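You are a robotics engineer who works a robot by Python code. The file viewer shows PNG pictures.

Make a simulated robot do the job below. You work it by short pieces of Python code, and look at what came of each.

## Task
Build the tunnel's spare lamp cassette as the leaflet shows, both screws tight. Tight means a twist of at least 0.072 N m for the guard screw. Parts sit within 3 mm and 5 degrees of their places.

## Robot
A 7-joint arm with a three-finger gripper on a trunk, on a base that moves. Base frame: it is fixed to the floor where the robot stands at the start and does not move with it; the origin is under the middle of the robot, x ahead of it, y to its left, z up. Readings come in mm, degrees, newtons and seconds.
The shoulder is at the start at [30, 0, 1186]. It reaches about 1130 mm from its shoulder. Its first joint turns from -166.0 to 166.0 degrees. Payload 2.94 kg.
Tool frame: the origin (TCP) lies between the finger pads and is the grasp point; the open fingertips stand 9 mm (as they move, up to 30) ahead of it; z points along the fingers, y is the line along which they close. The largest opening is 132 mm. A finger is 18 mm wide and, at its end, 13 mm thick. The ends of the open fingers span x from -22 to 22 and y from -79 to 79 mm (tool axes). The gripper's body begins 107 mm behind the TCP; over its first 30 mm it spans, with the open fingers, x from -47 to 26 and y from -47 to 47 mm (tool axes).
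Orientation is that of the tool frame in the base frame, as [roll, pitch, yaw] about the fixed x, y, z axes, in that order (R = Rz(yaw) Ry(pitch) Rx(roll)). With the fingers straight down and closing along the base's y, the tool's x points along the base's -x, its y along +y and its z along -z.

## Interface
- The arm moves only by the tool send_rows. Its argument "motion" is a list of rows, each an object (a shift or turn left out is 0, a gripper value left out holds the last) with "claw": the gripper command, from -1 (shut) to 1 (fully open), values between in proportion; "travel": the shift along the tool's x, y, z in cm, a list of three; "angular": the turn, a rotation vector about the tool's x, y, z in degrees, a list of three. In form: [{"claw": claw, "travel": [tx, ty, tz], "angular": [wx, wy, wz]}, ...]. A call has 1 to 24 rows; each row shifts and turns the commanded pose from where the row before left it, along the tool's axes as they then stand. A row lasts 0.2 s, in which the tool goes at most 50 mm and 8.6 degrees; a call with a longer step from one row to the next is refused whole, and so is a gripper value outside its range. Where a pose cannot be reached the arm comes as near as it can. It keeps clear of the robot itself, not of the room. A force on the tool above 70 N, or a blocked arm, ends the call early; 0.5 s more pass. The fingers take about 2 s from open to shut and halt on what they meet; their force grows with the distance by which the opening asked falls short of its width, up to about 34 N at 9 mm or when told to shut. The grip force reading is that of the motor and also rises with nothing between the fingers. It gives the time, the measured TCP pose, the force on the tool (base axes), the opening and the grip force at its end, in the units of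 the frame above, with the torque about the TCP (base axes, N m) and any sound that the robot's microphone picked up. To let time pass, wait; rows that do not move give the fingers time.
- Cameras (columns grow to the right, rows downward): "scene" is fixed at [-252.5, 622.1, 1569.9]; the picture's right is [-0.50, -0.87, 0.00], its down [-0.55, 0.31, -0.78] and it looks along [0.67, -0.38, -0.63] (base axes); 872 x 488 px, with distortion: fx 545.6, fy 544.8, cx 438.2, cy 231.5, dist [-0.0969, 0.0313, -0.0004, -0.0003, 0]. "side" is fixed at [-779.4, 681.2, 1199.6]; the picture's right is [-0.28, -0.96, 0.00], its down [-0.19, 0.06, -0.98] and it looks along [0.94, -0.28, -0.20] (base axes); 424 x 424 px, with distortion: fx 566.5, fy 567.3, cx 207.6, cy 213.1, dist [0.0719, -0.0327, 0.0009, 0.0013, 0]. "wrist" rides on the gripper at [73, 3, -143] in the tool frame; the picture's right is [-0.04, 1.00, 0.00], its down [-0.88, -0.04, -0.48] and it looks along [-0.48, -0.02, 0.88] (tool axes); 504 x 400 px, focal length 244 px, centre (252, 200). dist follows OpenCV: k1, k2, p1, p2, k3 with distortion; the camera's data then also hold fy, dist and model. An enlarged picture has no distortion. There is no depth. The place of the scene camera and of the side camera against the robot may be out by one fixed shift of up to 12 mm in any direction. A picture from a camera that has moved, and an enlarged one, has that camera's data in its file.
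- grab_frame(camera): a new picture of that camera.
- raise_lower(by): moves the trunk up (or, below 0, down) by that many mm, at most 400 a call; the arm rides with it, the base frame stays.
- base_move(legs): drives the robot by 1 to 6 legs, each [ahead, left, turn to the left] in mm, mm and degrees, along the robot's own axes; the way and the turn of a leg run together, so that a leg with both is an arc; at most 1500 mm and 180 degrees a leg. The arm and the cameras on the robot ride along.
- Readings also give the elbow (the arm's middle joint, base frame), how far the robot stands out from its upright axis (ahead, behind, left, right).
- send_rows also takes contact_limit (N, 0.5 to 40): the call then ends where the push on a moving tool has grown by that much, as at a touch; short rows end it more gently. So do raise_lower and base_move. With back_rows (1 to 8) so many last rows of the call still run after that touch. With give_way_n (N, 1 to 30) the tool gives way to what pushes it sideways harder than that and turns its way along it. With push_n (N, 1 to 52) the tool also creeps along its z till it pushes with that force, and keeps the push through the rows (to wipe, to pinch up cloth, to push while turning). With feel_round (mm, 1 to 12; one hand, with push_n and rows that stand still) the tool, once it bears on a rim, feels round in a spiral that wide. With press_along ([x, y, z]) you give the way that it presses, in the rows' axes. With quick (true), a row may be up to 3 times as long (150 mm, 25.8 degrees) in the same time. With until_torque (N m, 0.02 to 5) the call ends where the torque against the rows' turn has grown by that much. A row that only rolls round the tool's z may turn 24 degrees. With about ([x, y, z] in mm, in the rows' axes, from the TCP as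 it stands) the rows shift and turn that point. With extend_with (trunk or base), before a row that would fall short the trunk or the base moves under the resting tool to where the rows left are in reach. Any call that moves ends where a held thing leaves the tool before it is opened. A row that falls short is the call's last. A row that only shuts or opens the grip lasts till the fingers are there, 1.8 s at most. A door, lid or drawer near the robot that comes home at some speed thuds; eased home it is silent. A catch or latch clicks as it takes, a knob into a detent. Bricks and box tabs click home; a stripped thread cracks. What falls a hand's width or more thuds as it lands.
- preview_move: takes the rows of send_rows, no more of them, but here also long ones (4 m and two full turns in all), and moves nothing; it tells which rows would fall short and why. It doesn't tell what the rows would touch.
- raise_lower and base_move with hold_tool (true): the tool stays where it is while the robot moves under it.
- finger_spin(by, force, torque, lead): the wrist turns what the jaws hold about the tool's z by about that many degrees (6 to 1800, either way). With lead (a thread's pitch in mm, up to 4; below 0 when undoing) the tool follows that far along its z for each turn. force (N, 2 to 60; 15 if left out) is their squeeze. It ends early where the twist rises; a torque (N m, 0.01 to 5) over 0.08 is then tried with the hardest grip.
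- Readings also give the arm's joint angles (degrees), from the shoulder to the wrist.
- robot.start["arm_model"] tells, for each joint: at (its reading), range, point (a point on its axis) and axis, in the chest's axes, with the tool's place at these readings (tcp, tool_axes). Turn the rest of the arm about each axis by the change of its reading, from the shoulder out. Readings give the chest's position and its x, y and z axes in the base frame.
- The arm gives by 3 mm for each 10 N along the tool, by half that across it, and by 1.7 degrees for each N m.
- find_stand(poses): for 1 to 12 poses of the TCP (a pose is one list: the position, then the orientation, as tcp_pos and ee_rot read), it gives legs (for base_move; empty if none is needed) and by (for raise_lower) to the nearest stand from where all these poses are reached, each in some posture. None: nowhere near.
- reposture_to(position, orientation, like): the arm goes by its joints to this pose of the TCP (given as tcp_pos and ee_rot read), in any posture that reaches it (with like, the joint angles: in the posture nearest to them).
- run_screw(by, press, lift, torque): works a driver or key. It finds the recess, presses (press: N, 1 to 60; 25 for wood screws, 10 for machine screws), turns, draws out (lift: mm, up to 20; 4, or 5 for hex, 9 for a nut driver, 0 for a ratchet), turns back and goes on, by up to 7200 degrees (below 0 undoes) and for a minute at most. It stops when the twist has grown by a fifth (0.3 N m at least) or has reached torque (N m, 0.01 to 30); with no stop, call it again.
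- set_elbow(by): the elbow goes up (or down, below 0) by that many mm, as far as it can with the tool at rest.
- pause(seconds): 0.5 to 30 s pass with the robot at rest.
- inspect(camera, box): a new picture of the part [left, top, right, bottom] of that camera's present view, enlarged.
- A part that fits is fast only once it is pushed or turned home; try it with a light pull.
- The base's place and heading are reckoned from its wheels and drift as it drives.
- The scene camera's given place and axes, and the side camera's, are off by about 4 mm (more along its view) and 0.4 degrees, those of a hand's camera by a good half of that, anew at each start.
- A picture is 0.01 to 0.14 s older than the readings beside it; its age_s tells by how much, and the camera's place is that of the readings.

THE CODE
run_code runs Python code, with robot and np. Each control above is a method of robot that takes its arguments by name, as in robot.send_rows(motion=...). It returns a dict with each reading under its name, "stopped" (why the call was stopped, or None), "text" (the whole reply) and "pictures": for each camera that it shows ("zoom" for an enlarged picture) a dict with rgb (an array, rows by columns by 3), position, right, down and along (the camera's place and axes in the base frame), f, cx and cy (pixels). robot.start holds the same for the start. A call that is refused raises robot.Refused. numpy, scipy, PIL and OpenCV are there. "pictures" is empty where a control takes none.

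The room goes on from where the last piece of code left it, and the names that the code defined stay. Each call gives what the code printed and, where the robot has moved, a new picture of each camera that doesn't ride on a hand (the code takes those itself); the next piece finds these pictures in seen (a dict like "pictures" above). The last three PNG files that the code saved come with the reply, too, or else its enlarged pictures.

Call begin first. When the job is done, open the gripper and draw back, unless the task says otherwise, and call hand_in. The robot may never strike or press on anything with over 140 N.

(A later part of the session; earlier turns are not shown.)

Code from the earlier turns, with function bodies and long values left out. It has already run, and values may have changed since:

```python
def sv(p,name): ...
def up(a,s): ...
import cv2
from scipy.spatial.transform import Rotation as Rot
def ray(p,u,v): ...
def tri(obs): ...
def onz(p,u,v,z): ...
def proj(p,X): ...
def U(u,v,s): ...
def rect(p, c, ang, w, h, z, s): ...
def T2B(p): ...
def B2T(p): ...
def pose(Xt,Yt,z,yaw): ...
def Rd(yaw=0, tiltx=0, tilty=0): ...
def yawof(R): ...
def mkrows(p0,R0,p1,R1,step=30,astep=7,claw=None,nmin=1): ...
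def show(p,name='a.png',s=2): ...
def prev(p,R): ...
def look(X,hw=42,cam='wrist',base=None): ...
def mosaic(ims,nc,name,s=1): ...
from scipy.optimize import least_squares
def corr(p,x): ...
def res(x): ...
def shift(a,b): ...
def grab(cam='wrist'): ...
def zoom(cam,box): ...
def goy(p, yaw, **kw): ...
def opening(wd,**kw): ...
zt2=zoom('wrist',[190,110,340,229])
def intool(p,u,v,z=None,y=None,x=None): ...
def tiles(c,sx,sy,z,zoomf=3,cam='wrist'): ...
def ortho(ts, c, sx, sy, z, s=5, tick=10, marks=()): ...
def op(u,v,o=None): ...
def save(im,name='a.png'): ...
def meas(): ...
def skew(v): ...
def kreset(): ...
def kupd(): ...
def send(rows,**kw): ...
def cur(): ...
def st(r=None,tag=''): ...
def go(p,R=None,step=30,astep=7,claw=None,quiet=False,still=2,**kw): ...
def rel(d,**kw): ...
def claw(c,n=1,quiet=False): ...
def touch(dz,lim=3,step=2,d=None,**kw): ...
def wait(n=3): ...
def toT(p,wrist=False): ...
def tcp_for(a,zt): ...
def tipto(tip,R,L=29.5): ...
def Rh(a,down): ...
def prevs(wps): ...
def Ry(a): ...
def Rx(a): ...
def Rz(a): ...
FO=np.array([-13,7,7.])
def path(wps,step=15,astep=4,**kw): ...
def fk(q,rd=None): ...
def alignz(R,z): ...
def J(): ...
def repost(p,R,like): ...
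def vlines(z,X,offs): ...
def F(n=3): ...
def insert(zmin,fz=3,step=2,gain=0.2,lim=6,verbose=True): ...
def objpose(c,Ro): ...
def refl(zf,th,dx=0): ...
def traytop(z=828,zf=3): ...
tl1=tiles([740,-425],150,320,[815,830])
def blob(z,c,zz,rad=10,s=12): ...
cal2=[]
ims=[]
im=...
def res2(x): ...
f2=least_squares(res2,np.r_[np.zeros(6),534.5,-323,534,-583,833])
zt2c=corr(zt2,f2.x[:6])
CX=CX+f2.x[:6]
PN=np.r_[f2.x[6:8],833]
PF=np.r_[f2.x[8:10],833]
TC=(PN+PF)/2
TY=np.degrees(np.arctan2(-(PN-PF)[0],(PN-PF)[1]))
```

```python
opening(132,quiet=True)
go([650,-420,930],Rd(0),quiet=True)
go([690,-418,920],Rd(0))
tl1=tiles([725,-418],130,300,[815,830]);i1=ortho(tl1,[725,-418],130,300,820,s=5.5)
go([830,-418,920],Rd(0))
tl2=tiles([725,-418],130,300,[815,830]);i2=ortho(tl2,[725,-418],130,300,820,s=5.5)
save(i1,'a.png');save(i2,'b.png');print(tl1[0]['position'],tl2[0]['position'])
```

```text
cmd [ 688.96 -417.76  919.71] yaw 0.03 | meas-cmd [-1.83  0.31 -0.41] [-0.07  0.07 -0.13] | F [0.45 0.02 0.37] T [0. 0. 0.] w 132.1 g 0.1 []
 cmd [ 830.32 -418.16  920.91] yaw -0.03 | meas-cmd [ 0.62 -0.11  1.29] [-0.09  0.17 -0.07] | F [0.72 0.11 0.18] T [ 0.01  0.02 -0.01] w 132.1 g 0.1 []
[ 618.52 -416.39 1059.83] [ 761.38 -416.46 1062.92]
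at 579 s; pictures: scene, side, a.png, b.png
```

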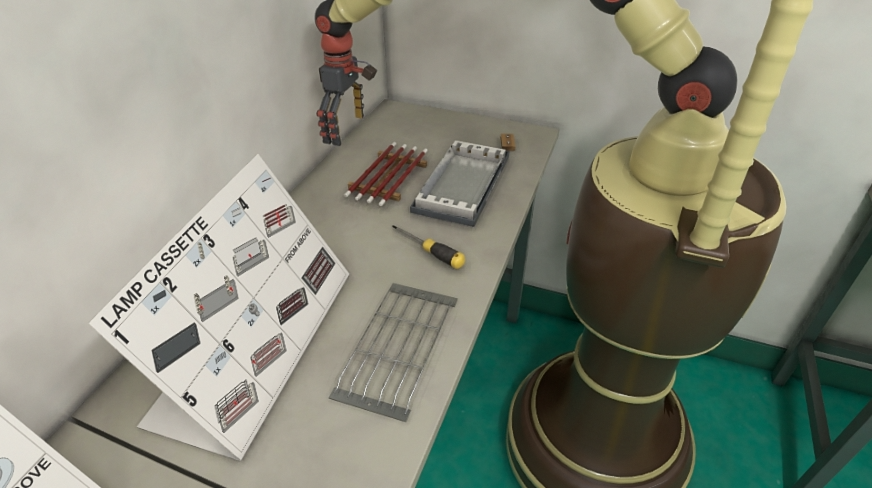

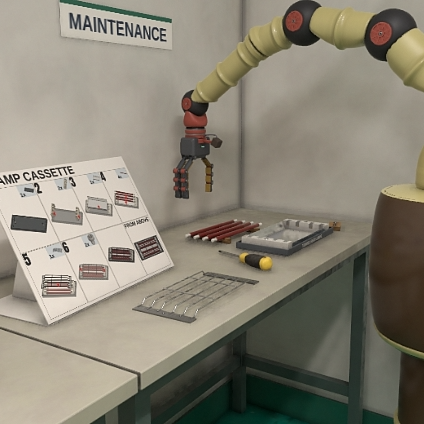

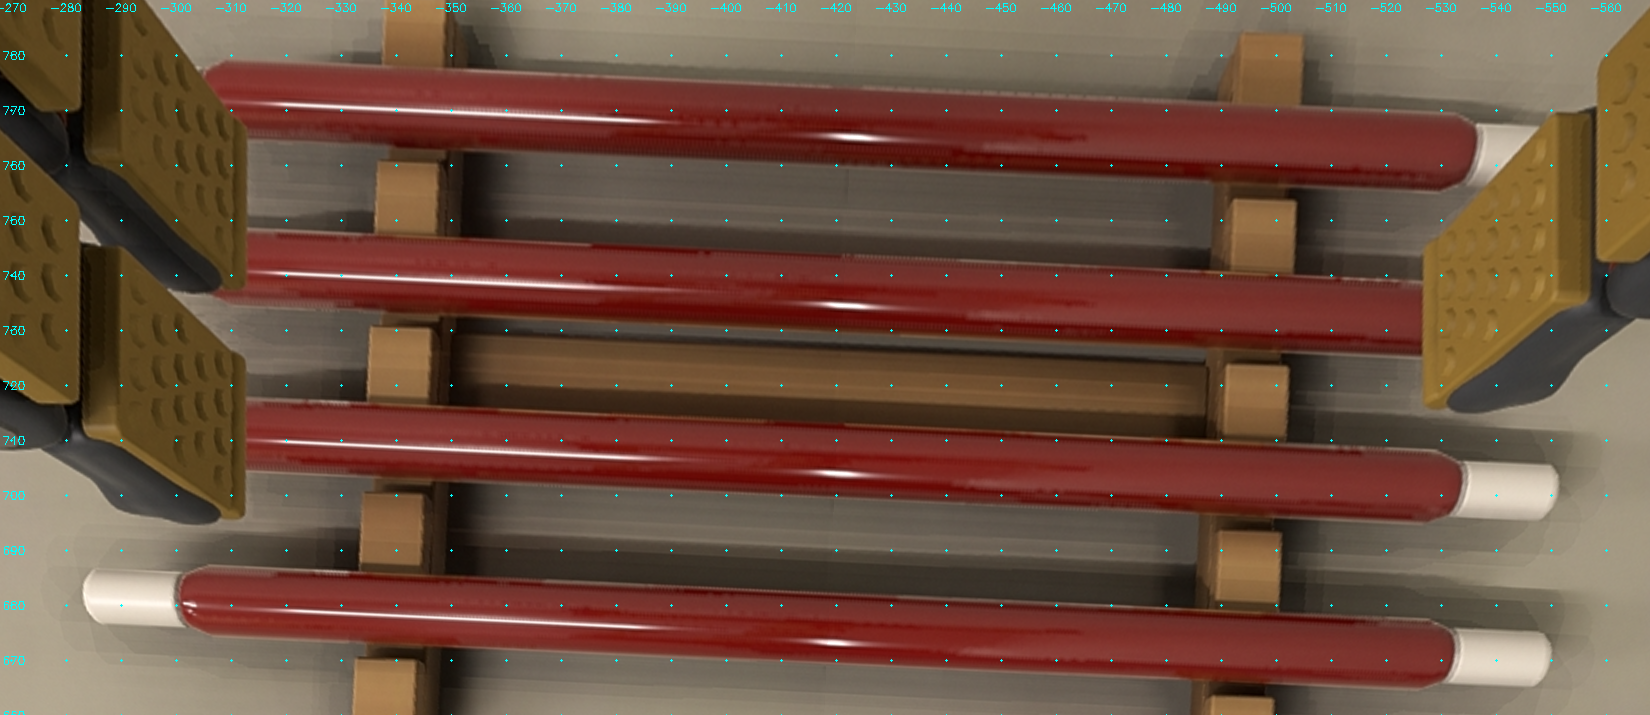

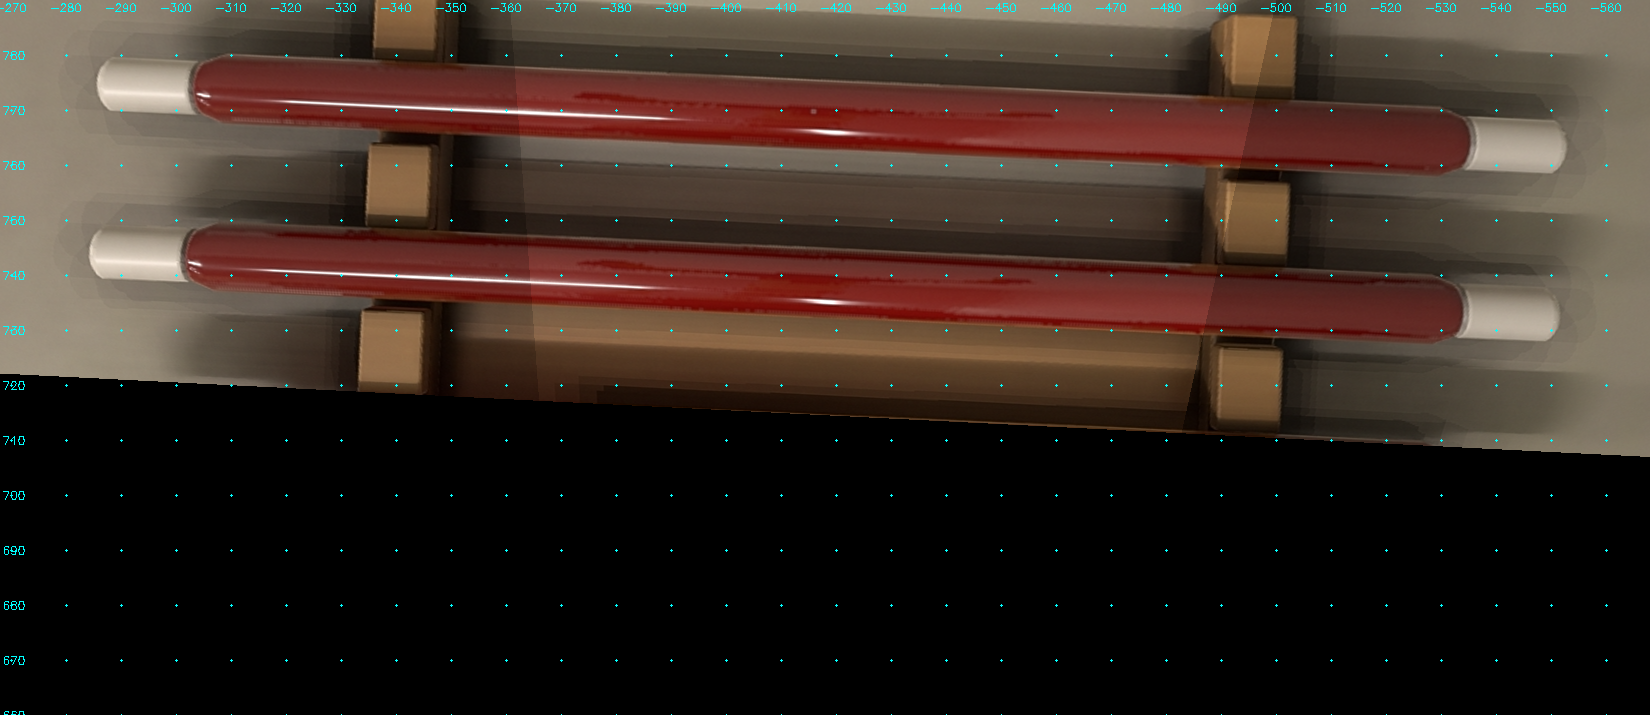

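```python
go([700,-300,900],Rd(-92.4),quiet=True)
la=look([697,-285,819],hw=60)
go([700,-350,900],Rd(-92.4),quiet=True)
lb=look([697,-285,819],hw=60)
go([690,-200,880],Rd(90)@Ry(0),quiet=True) if False else None
zs=look(np.array([710,-290,819])-FO,hw=72,cam='scene');zd_=look(np.array([710,-290,819])-FO,hw=35,cam='side')
mosaic([la,lb],2,'a.png',1.6);show(zs,'b.png',1.5);show(zd_,'c.png',2.5)
```

```text
at 584 s; pictures: scene, side, a.png, b.png, c.png
```

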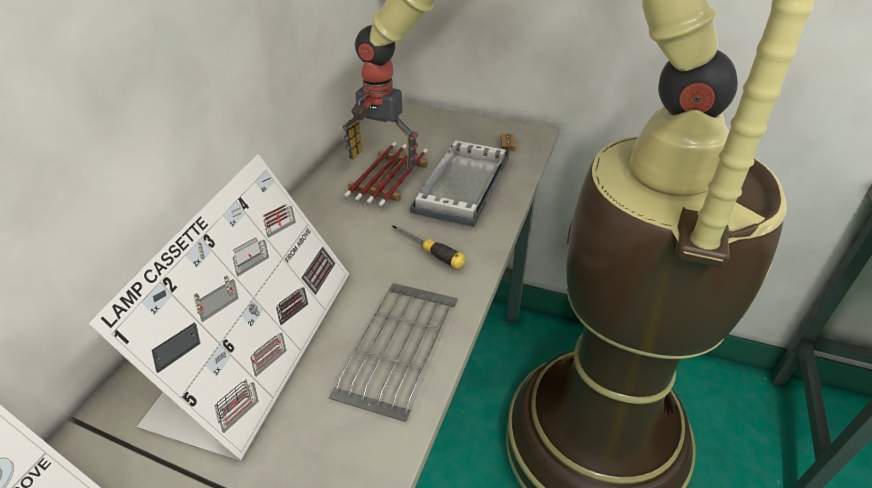

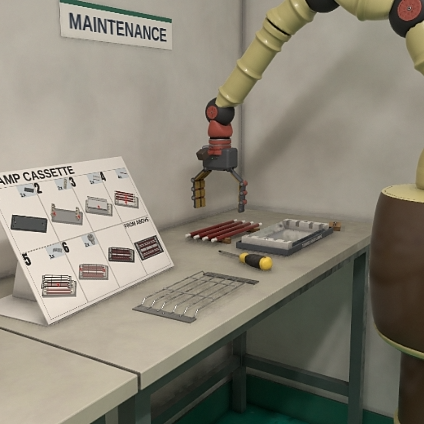

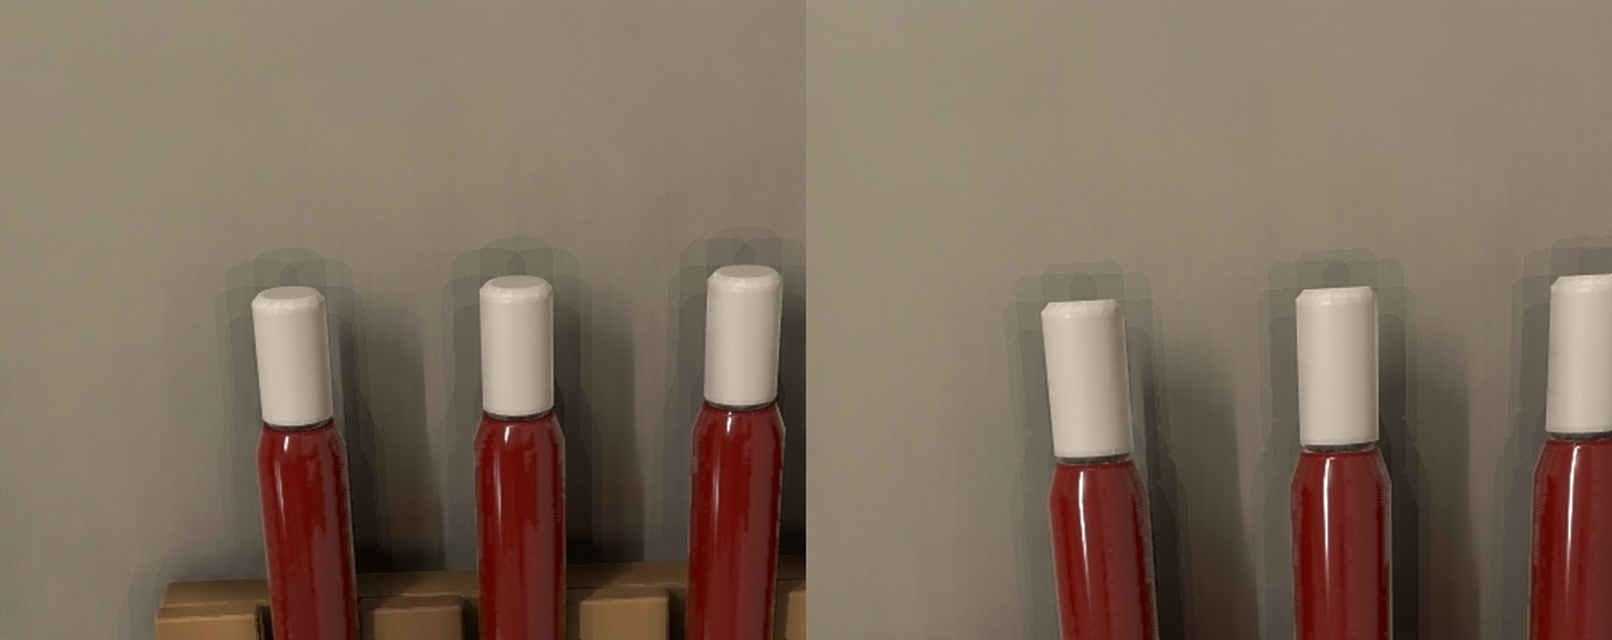

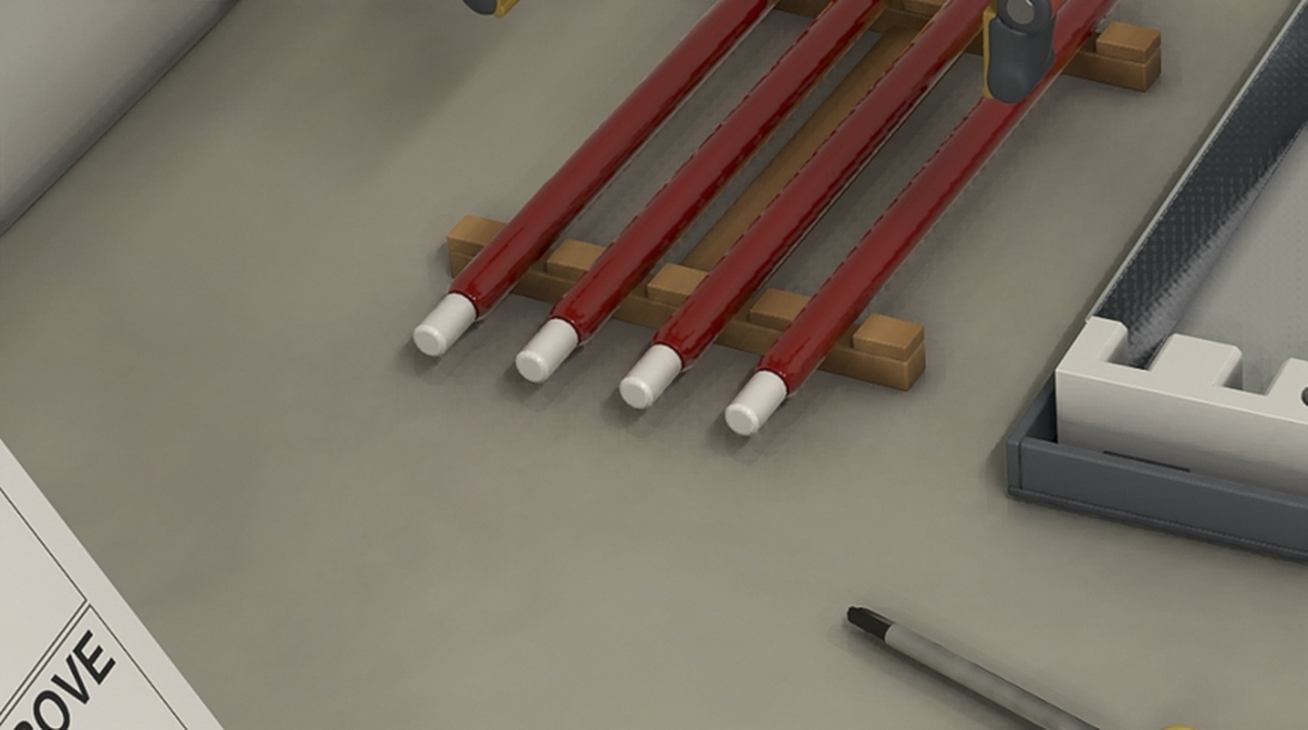

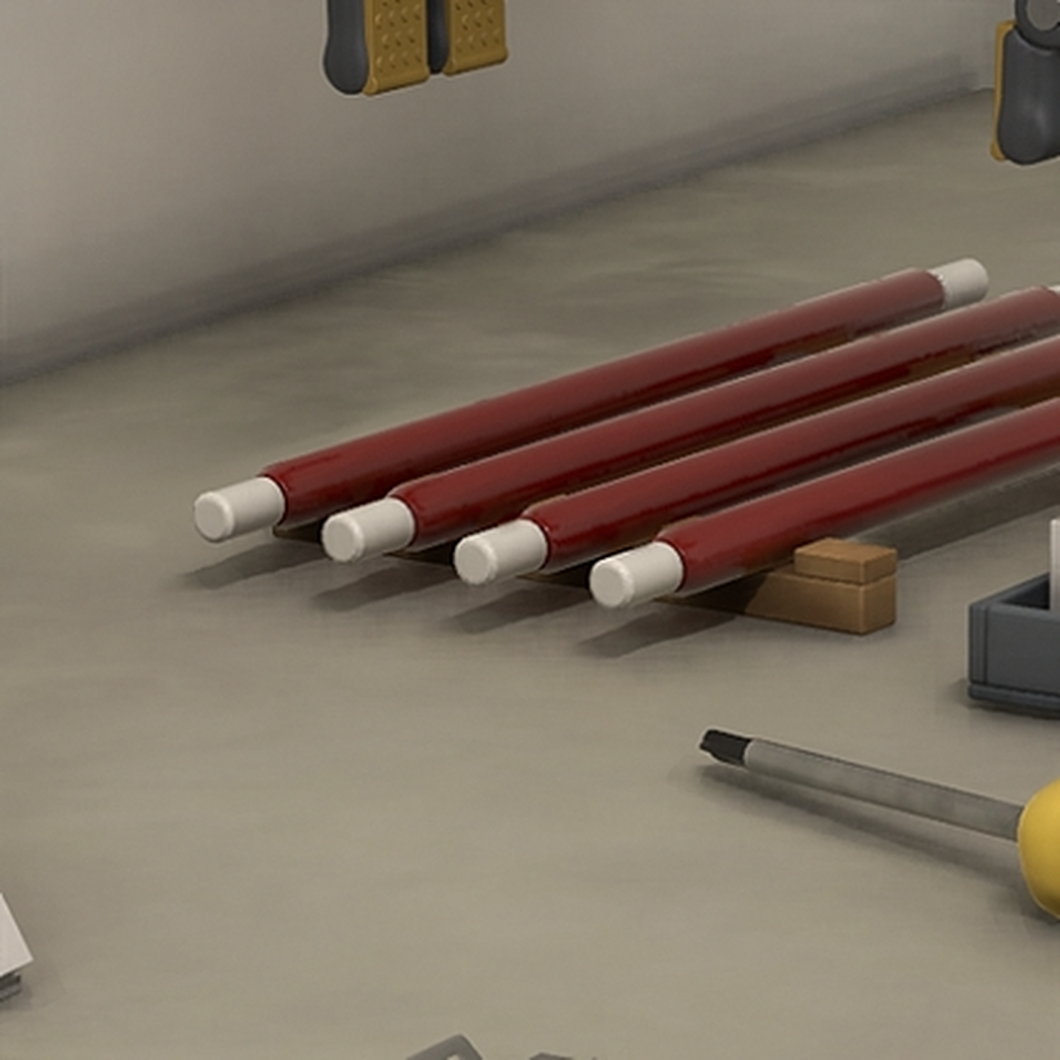

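```python
for a,b in [((741,420),(607,584)),((636,393),(472,561)),((532,366),(340,538)),((429,340),(211,518)),((908,390),(866,634))]:
    X,e=tri([(zs,*U(*a,1.5)),(zd_,*U(*b,2.5))]);print(X,e)
for a,b in [((288,293),(1080-806,302)),((516,282),(1336-806,290))]:
    print(*tri([(la,*U(*a,1.6)),(lb,*U(*b,1.6))]),onz(la,*U(*a,1.6),816),onz(lb,*U(*b,1.6),816),onz(lb,*U(*b,1.6),819))
```

```text
[ 696.84 -287.91  807.15] [1.53, 1.53]
[ 728.39 -289.45  806.93] [1.62, 1.62]
[ 760.1  -291.11  806.76] [1.64, 1.64]
[ 792.31 -293.37  805.89] [1.6, 1.6]
[ 670.23 -336.59  790.76] [0.96, 0.96]
[ 681.39 -281.45  813.06] [0.38, 0.38] [ 682.08 -280.78  816.  ] [ 681.31 -281.44  816.  ] [ 681.62 -281.44  819.  ]
[ 712.8  -282.91  812.38] [0.24, 0.24] [ 712.92 -282.09  816.  ] [ 712.43 -282.89  816.  ] [ 712.33 -282.87  819.  ]
at 584 s; pictures: none, as the robot has not moved
```

```python
ld=np.array([np.sin(np.radians(2.4)),np.cos(np.radians(2.4)),0]);ln=np.array([ld[1],-ld[0],0])
LE=[np.array([681.5,-282.0,816.3])+ln*31.0*k for k in range(4)]
def lamp_hover(k):
    g=LE[k]-ld*92;opening(18,quiet=True)
    go(g+[0,0,60],Rd(-92.4),quiet=True);go(g+[0,0,42],Rd(-92.4),quiet=True)
    t=tiles(LE[k]-ld*45,50,110,[816],zoomf=4)
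    return ortho(t,LE[k]-ld*45,50,110,816.3,s=10,marks=[LE[k],g])
save(lamp_hover(0));st()
```

```text
cmd [ 677.69 -373.98  858.43] yaw -92.40 | meas-cmd [ 0.19 -0.19  0.47] [-0.08  0.09 -0.  ] | F [-0.02  0.1  -0.48] T [ 0.01 -0.01 -0.01] w 18.0 g 0.1 []
at 588 s; pictures: scene, side, a.png
```

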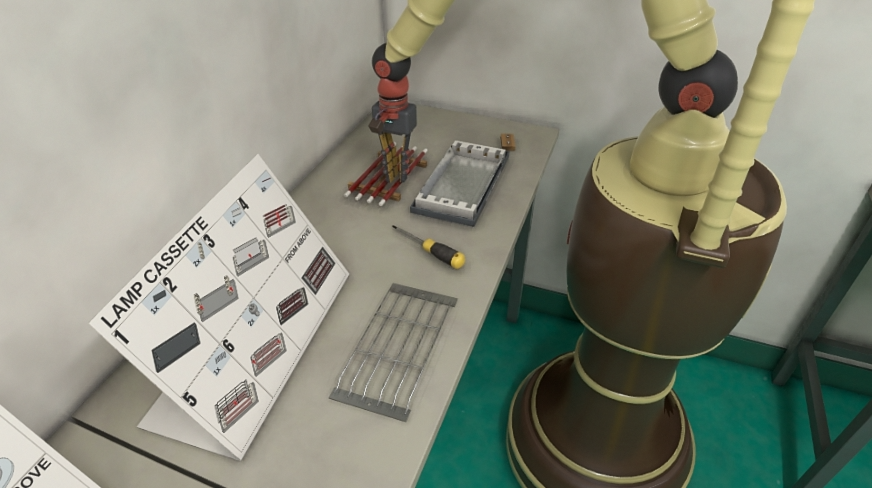

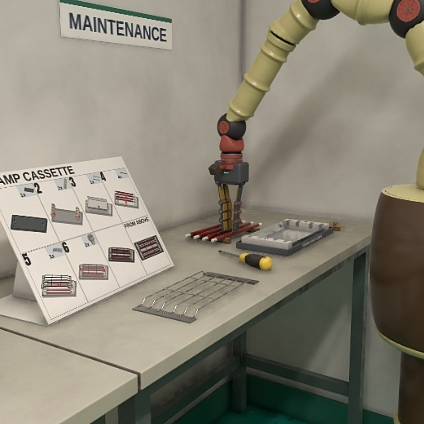

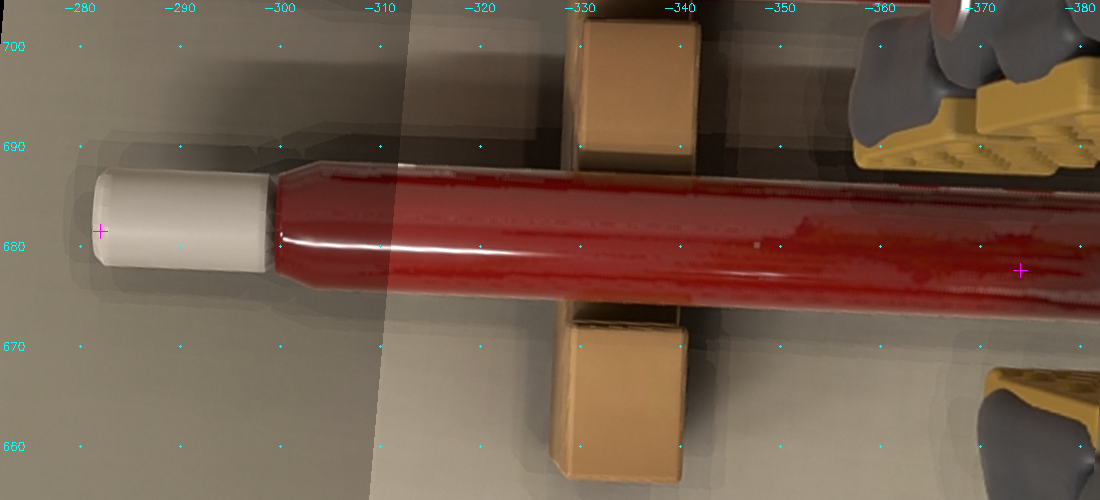

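```python
def lamp_grip(dx):
    p,R=cur();go([p[0]+dx,p[1],838.0],R,step=4,contact_limit=3)
    send([{'claw':9/66-1},{},{}]);st()
    rel([0,0,3],step=1.5,quiet=True);wait(4)
lamp_grip(1.6)
z0=zoom('wrist',[190,0,310,95]);w=grab()
mosaic([z0,w],2,'a.png',1.7)
```

```text
cmd [ 679.36 -374.12  838.1 ] yaw -92.39 | meas-cmd [ 0.34 -0.54  0.4 ] [-0.06  0.08 -0.01] | F [ 0.46 -0.24  0.07] T [-0.    0.03  0.  ] w 18.0 g 0.0 []
 cmd [ 679.26 -374.3   838.31] yaw -92.38 | meas-cmd [-0.58 -0.94  1.09] [ 0.13 -0.3   0.08] | F [ 0.05  0.17 -0.08] T [-0.03  0.01 -0.03] w 12.9 g 11.6 []
 cmd [ 679.48 -374.76  841.16] yaw -92.36 | meas-cmd [ 0.54 -1.21 -0.36] [ 0.2  -0.15  0.06] | F [-0.11  0.23 -0.23] T [0.04 0.   0.  ] w 12.3 g 12.0 []
at 593 s; pictures: scene, side, a.png
```

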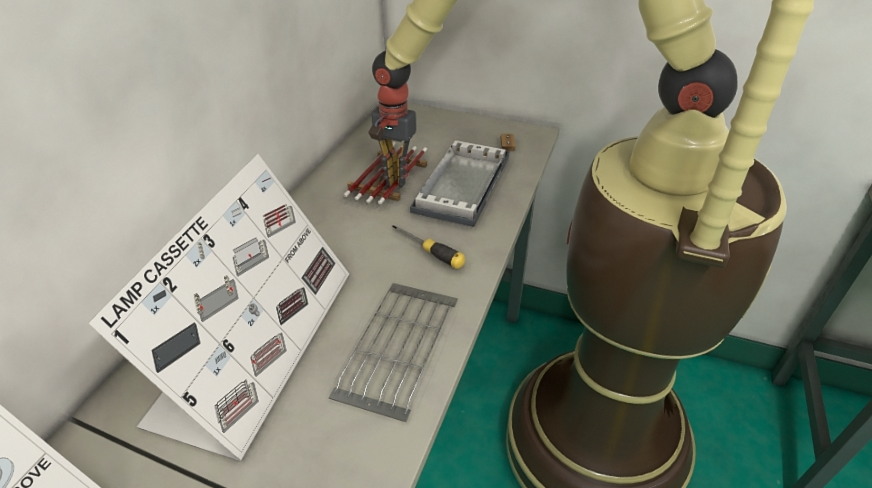

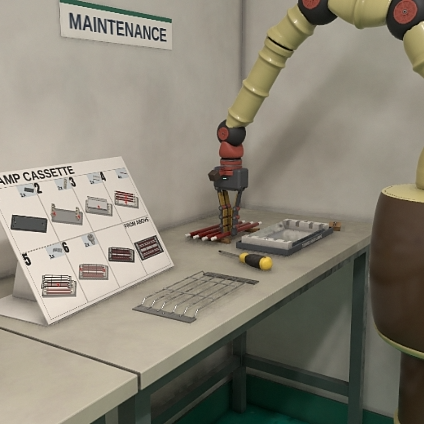

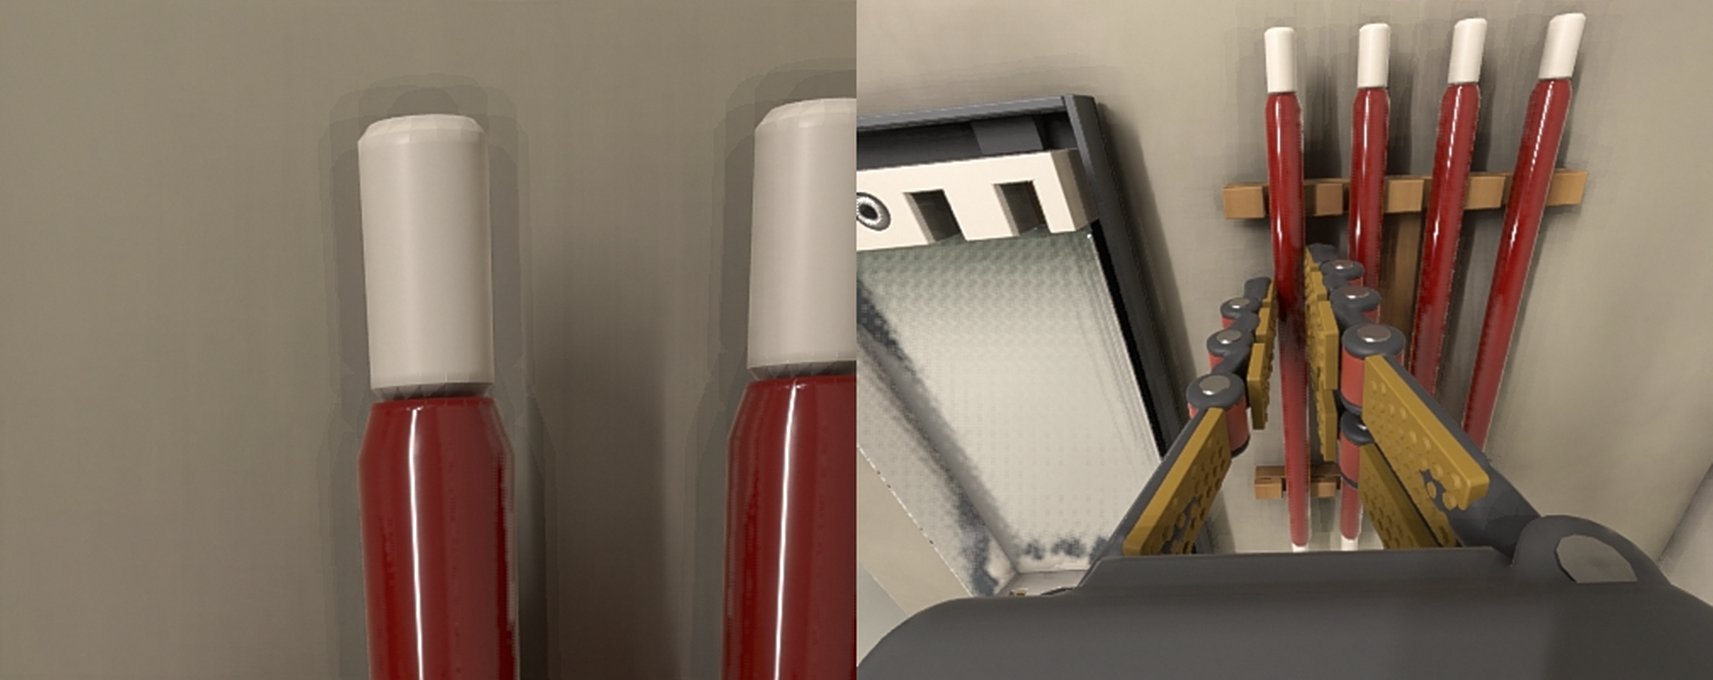

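```python
rel([0,0,12],step=3);wait(3)
z0=zoom('wrist',[190,0,310,95]);z1=zoom('wrist',[220,270,304,337])
mosaic([z0,z1],2,'a.png',1.7)
def overlay(z,P0,P1,col=(0,255,0)):
    im=z['rgb'].copy();a=proj(z,P0);b=proj(z,P1);cv2.line(im,tuple(np.round(a).astype(int)),tuple(np.round(b).astype(int)),col,1);return im
show(look(np.array([680,-400,825])-FO,hw=45,cam='side'),'b.png',2.5)
```

```text
cmd [ 679.47 -374.87  853.29] yaw -92.35 | meas-cmd [-0.12 -0.67  0.81] [ 0.18 -0.23  0.05] | F [ 0.07  0.05 -0.43] T [ 0.03  0.02 -0.01] w 12.3 g 11.9 []
 cmd [ 679.44 -374.97  853.38] yaw -92.35 | meas-cmd [-0.16 -0.65  0.62] [ 0.17 -0.12  0.05] | F [-0.12  0.03 -0.36] T [0.01 0.03 0.03] w 12.3 g 11.6 []
at 595 s; pictures: scene, side, a.png, b.png
```

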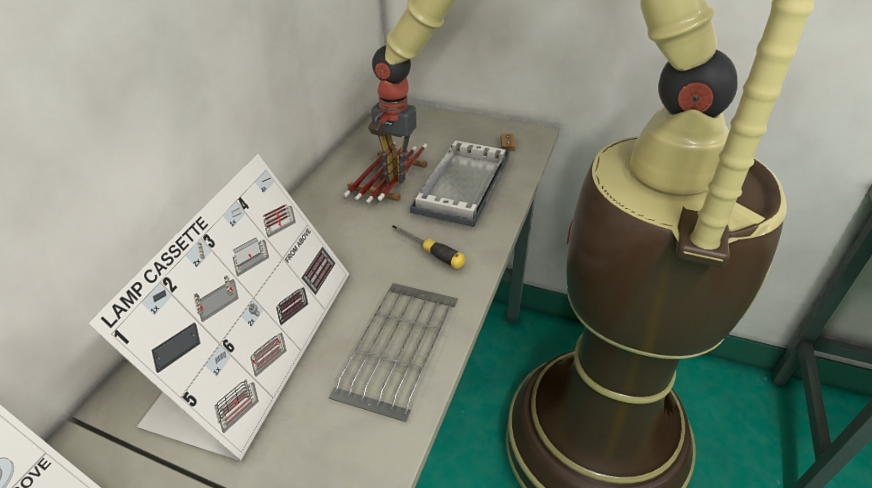

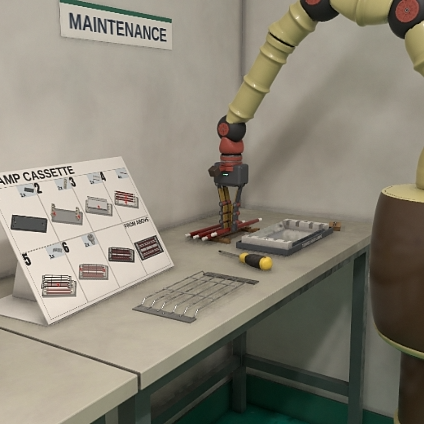

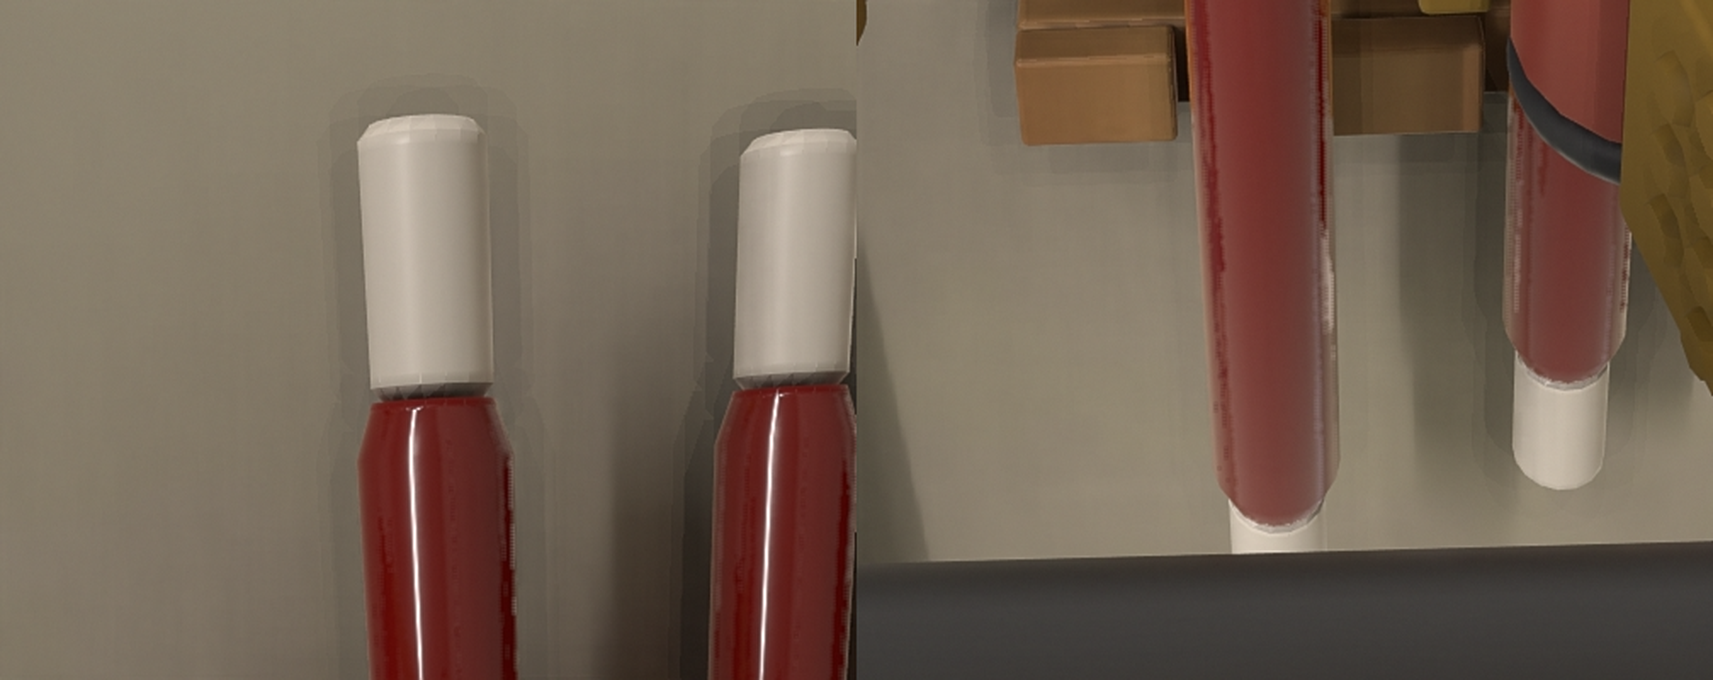

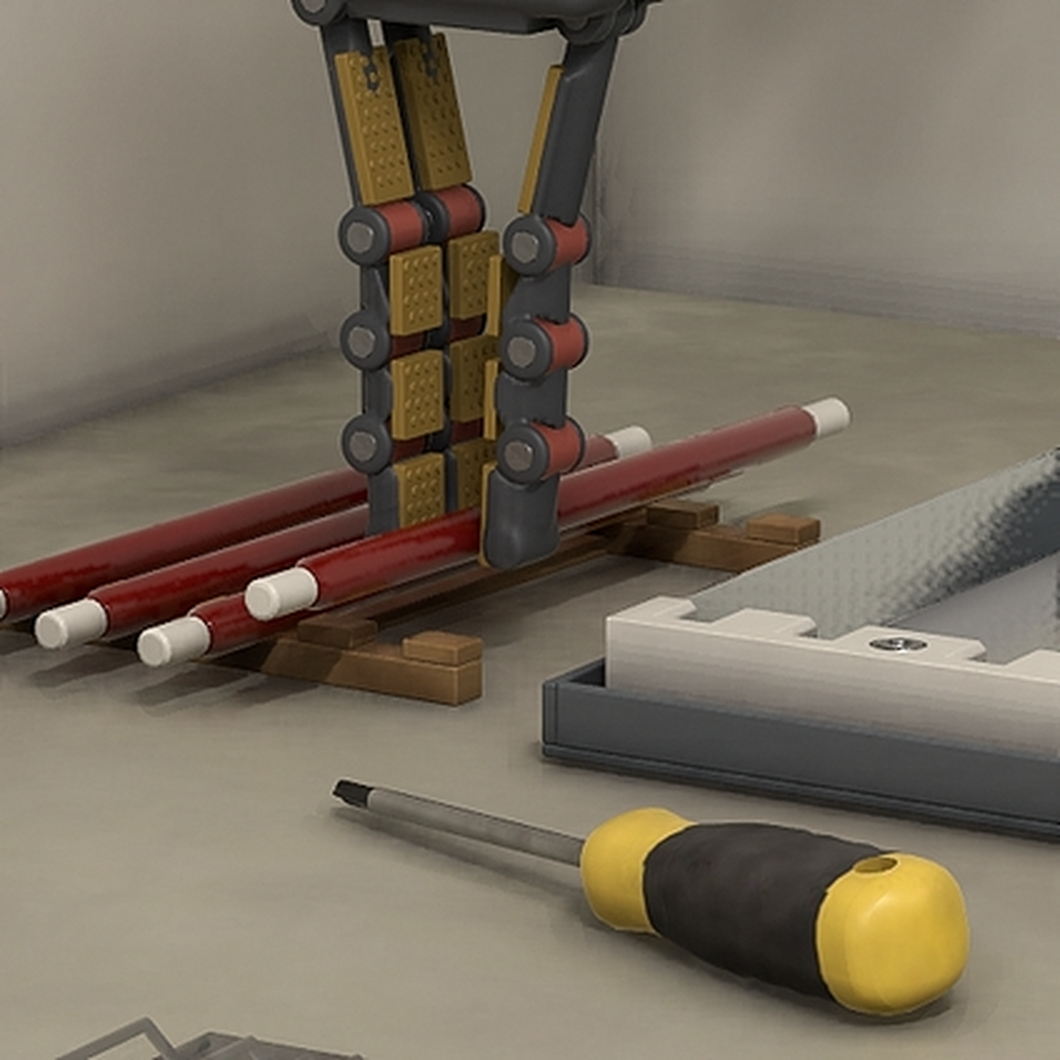

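```python
Et=intool(z0,*U(421.5,121,1.7),z=22.2);Ft=intool(z1,*U(1277-857,478,1.7),z=22.2);print(Et,Ft,intool(z0,*U(358,143,1.7),z=22.2),intool(z0,*U(486,137,1.7),z=22.2))
ux=Rz(TY)[:,0];uy=Rz(TY)[:,1]
def lamp_pose(off,z,th,dy=0,dx=0,dyaw=0):
    R=Rd(-90+TY+dyaw)@Rx(th);E=TC+ux*(off+dx)+uy*(134+dy);E[2]=z
    return E-R@Et,R
wps=[(cur()[0]+[0,0,25],cur()[1]),lamp_pose(0,858,15),lamp_pose(-54,855,35),lamp_pose(-54,841,35)]
prevs(wps+[lamp_pose(-54,822,35)]);path(wps,step=15,astep=4)
def lamp_check(off,z):
    zz=zoom('wrist',[190,0,310,95]);E=TC+ux*off+uy*134
    a=ortho([grab(),zz],E-[0,5,0],36,50,833,s=14,tick=5);b=ortho([grab(),zz],E-[0,5,0],36,50,z,s=14,tick=5)
    save(np.hstack([a,b]),'a.png')
    mosaic([look(TC+ux*off-uy*128-FO,hw=72,cam='scene'),look(TC+ux*off-uy*128-FO,hw=35,cam='side')],2,'b.png',1.3)
lamp_check(-54,841)
```

```text
[93.74  0.42 22.2 ] [-155.81   -0.64   22.2 ] [92.63 -4.48 22.2 ] [92.52  5.25 22.2 ]
every row is in reach
 cmd [ 492.7  -412.13  858.82] yaw -90.14 | meas-cmd [-1.11  1.07 -1.02] [0.15 0.26 0.18] | F [-0.54  0.61 -0.24] T [0.01 0.02 0.02] w 12.3 g 12.4 []
at 601 s; pictures: scene, side, a.png
```

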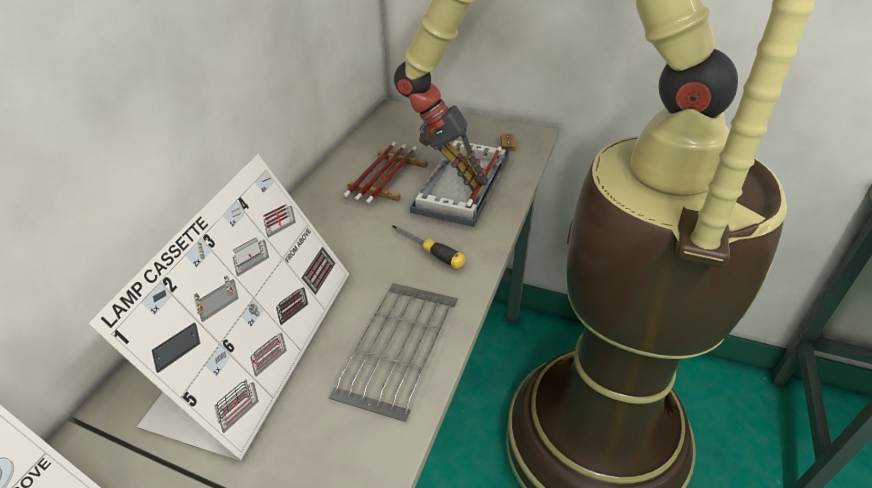

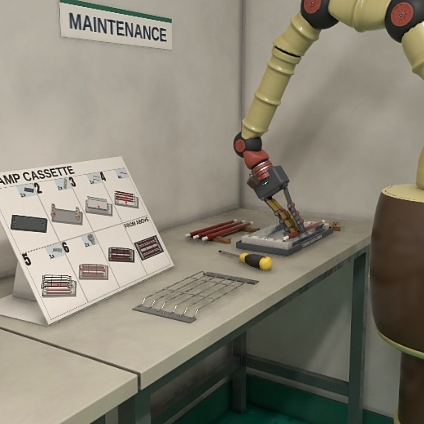

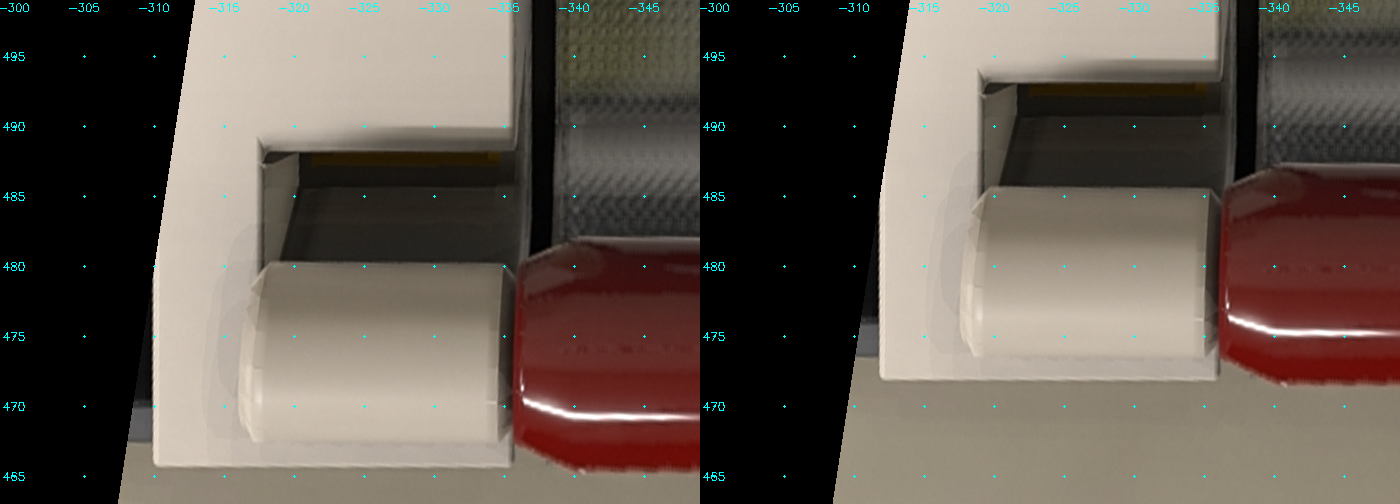

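View /workdir/runs/start0/b.png

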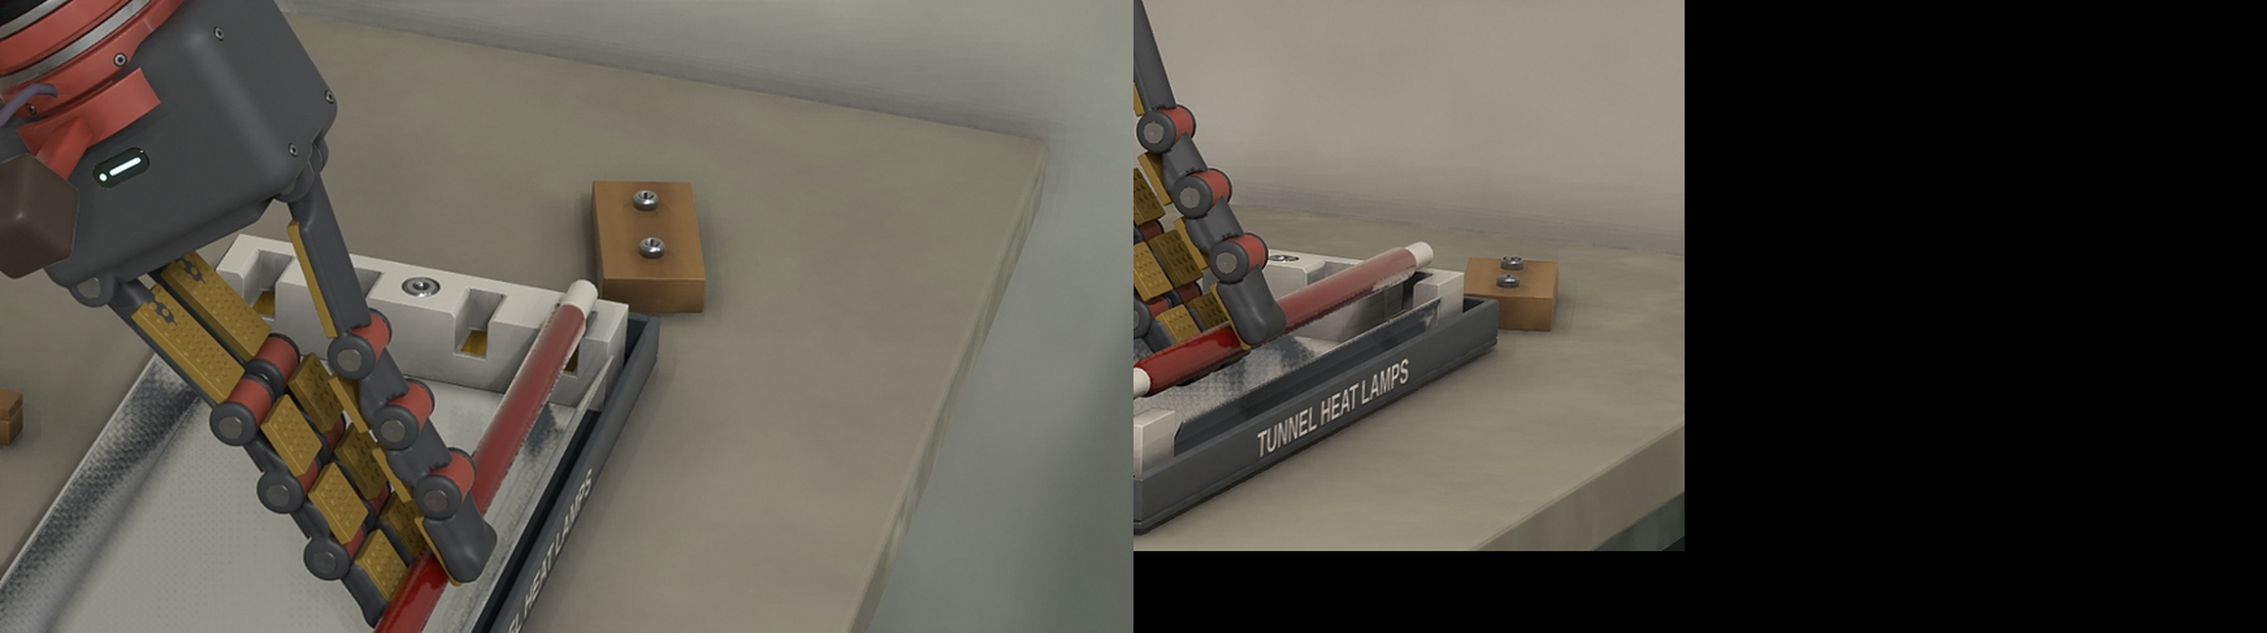

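```python
zS=look([534,-453,830]-FO,hw=72,cam='scene');zD=look([560,-400,830]-FO,hw=40,cam='side')
def TP(x,y,z=832.9): return np.r_[(TC+ux*x+uy*y)[:2],z]
obsS=[(TP(70,143),(242,633)),(TP(-70,143),(795,753)),(TP(70,117),(280,577)),(TP(-70,117),(825,690)),(TP(0,130),(531,663)),(TP(70,-143),(621,75)),(TP(-70,-143),(1102,162)),(TP(70,-117),(591,121)),(TP(-70,-117),(1078,207)),(TP(0,-130),(845,140))]
obsD=[(TP(70,143),(111,461)),(TP(-70,143),(604,531)),(TP(70,117),(166,441)),(TP(-70,117),(646,510)),(TP(0,130),(374,485)),(TP(70,-143),(590,271)),(TP(0,-130),(794,304))]
def fcorr(p,x):
    q=dict(p);dR=Rot.from_rotvec(x[3:],degrees=True).as_matrix();q['position']=p['position']+x[:3]
    for k in('right','down','along'): q[k]=dR@p[k]
    return q
FC={}
for nm,z,obs,s in(('scene',zS,obsS,1.6),('side',zD,obsD,2)):
    f=least_squares(lambda x:np.r_[np.concatenate([proj(fcorr(z,x),P)-U(*q,s) for P,q in obs])/0.7,x[:3]/15,x[3:]/0.6],np.zeros(6));FC[nm]=f.x;print(nm,f.x,f.fun[:-6]*0.7)
def grab(cam='wrist'):
    p=toT(robot.grab_frame(camera=cam)['pictures'][cam],cam=='wrist');return fcorr(p,FC[cam]) if cam in FC else p
def zoom(cam,box):
    p=toT(robot.inspect(camera=cam,box=[int(round(b)) for b in box])['pictures']['zoom'],cam=='wrist');return fcorr(p,FC[cam]) if cam in FC else p
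FO=np.zeros(3)
def crop(z,P,h=60,s=4,draw=None):
    u,v=proj(z,P);M=np.array([[s,0,-(u-h)*s],[0,s,-(v-h)*s]]);im=cv2.warpAffine(z['rgb'],M,(2*h*s,2*h*s),flags=cv2.INTER_CUBIC)
    q=dict(z);q['rgb']=im;q['f']=z['f']*s;q['cx']=(z['cx']-(u-h))*s;q['cy']=(z['cy']-(v-h))*s;return q
def ring(z,C,axis,r,col=(0,255,0)):
    a=np.array(axis,float);e1=np.cross(a,[0,0,1.] if abs(a[2])<.9 else [1.,0,0]);e1/=np.linalg.norm(e1);e2=np.cross(a,e1)
    for t in np.linspace(0,2*np.pi,24,endpoint=False):
        u,v=proj(z,C+r*(np.cos(t)*e1+np.sin(t)*e2));cv2.circle(z['rgb'],(int(round(u)),int(round(v))),1,col,-1)
def lamp_check2(off,z,name='b.png'):
    ims=[]
    for cam,hw in(('scene',72),('side',35)):
        for sgn in(1,-1):
            P=TP(off,sgn*134,z);c=crop(look(P,hw=hw,cam=cam),TP(off,sgn*126,z),h=45,s=5)
            ring(c,TP(off,sgn*133,z),uy,4.9);ring(c,TP(off,sgn*117.5,z),uy,4.9,(0,200,255));ims.append(c)
    mosaic(ims,4,name)
lamp_check2(-54,841)
```

```text
scene [-4.59 -4.08  3.34  0.24 -0.21 -0.35] [-0.35  0.96 -0.94 -0.43  0.61 -0.48  0.54  0.29  0.29 -0.45 -0.3   0.3   0.35 -0.31 -0.28 -0.81  0.14  0.65 -0.07  0.29]
side [ 3.48 -6.19  2.3   0.09 -0.32 -0.39] [ 0.98 -0.1  -0.76  0.15 -1.81  0.11  0.75 -0.13  0.75 -0.08  1.25 -0.13 -1.16  0.18]
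at 601 s; pictures: b.png
```

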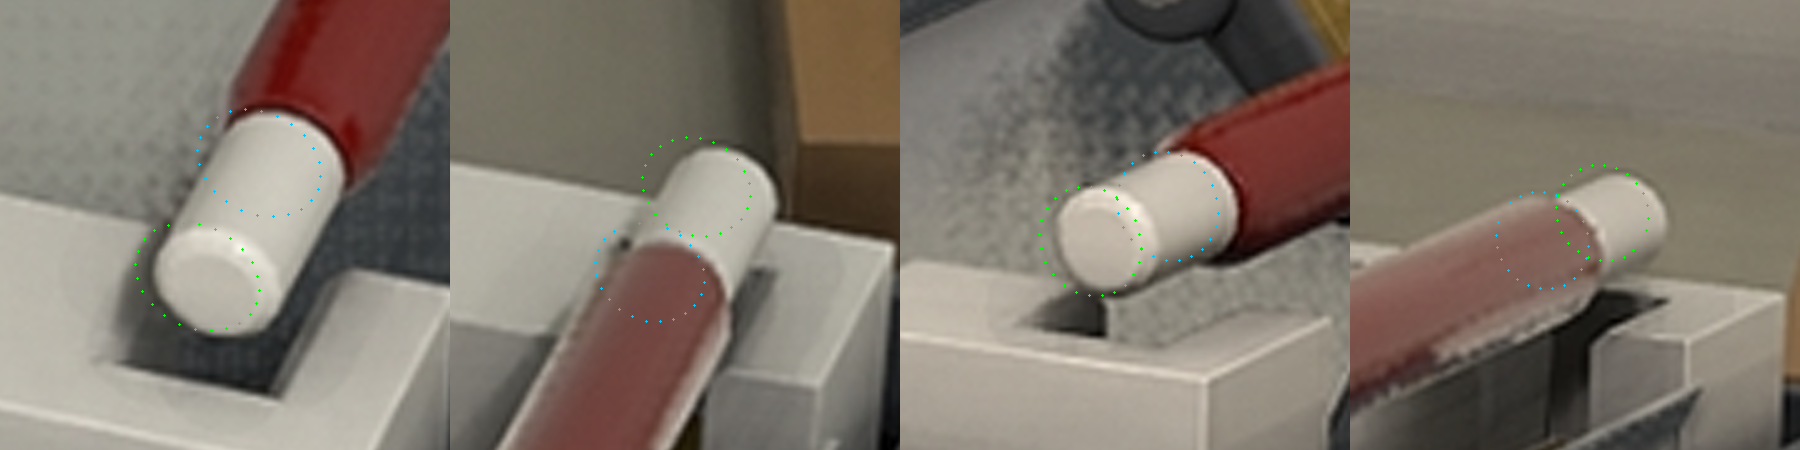

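```python
p,R=lamp_pose(-54,839,35,dx=1.6,dy=-0.3,dyaw=0.1);go(p,R)
lamp_check2(-54,839)
zz=zoom('wrist',[190,0,310,95]);E=TP(-54,134)
save(np.hstack([ortho([zz],E-[0,5,0],36,50,833,s=14,tick=5),ortho([zz],E-[0,5,0],36,50,839,s=14,tick=5)]))
```

```text
cmd [ 495.04 -413.09  857.06] yaw -90.06 | meas-cmd [ 0.65 -0.23 -1.86] [ 0.09  0.38 -0.13] | F [-0.3  -0.54 -0.07] T [0.   0.   0.02] w 12.3 g 12.4 []
at 601 s; pictures: scene, side, b.png, a.png
```

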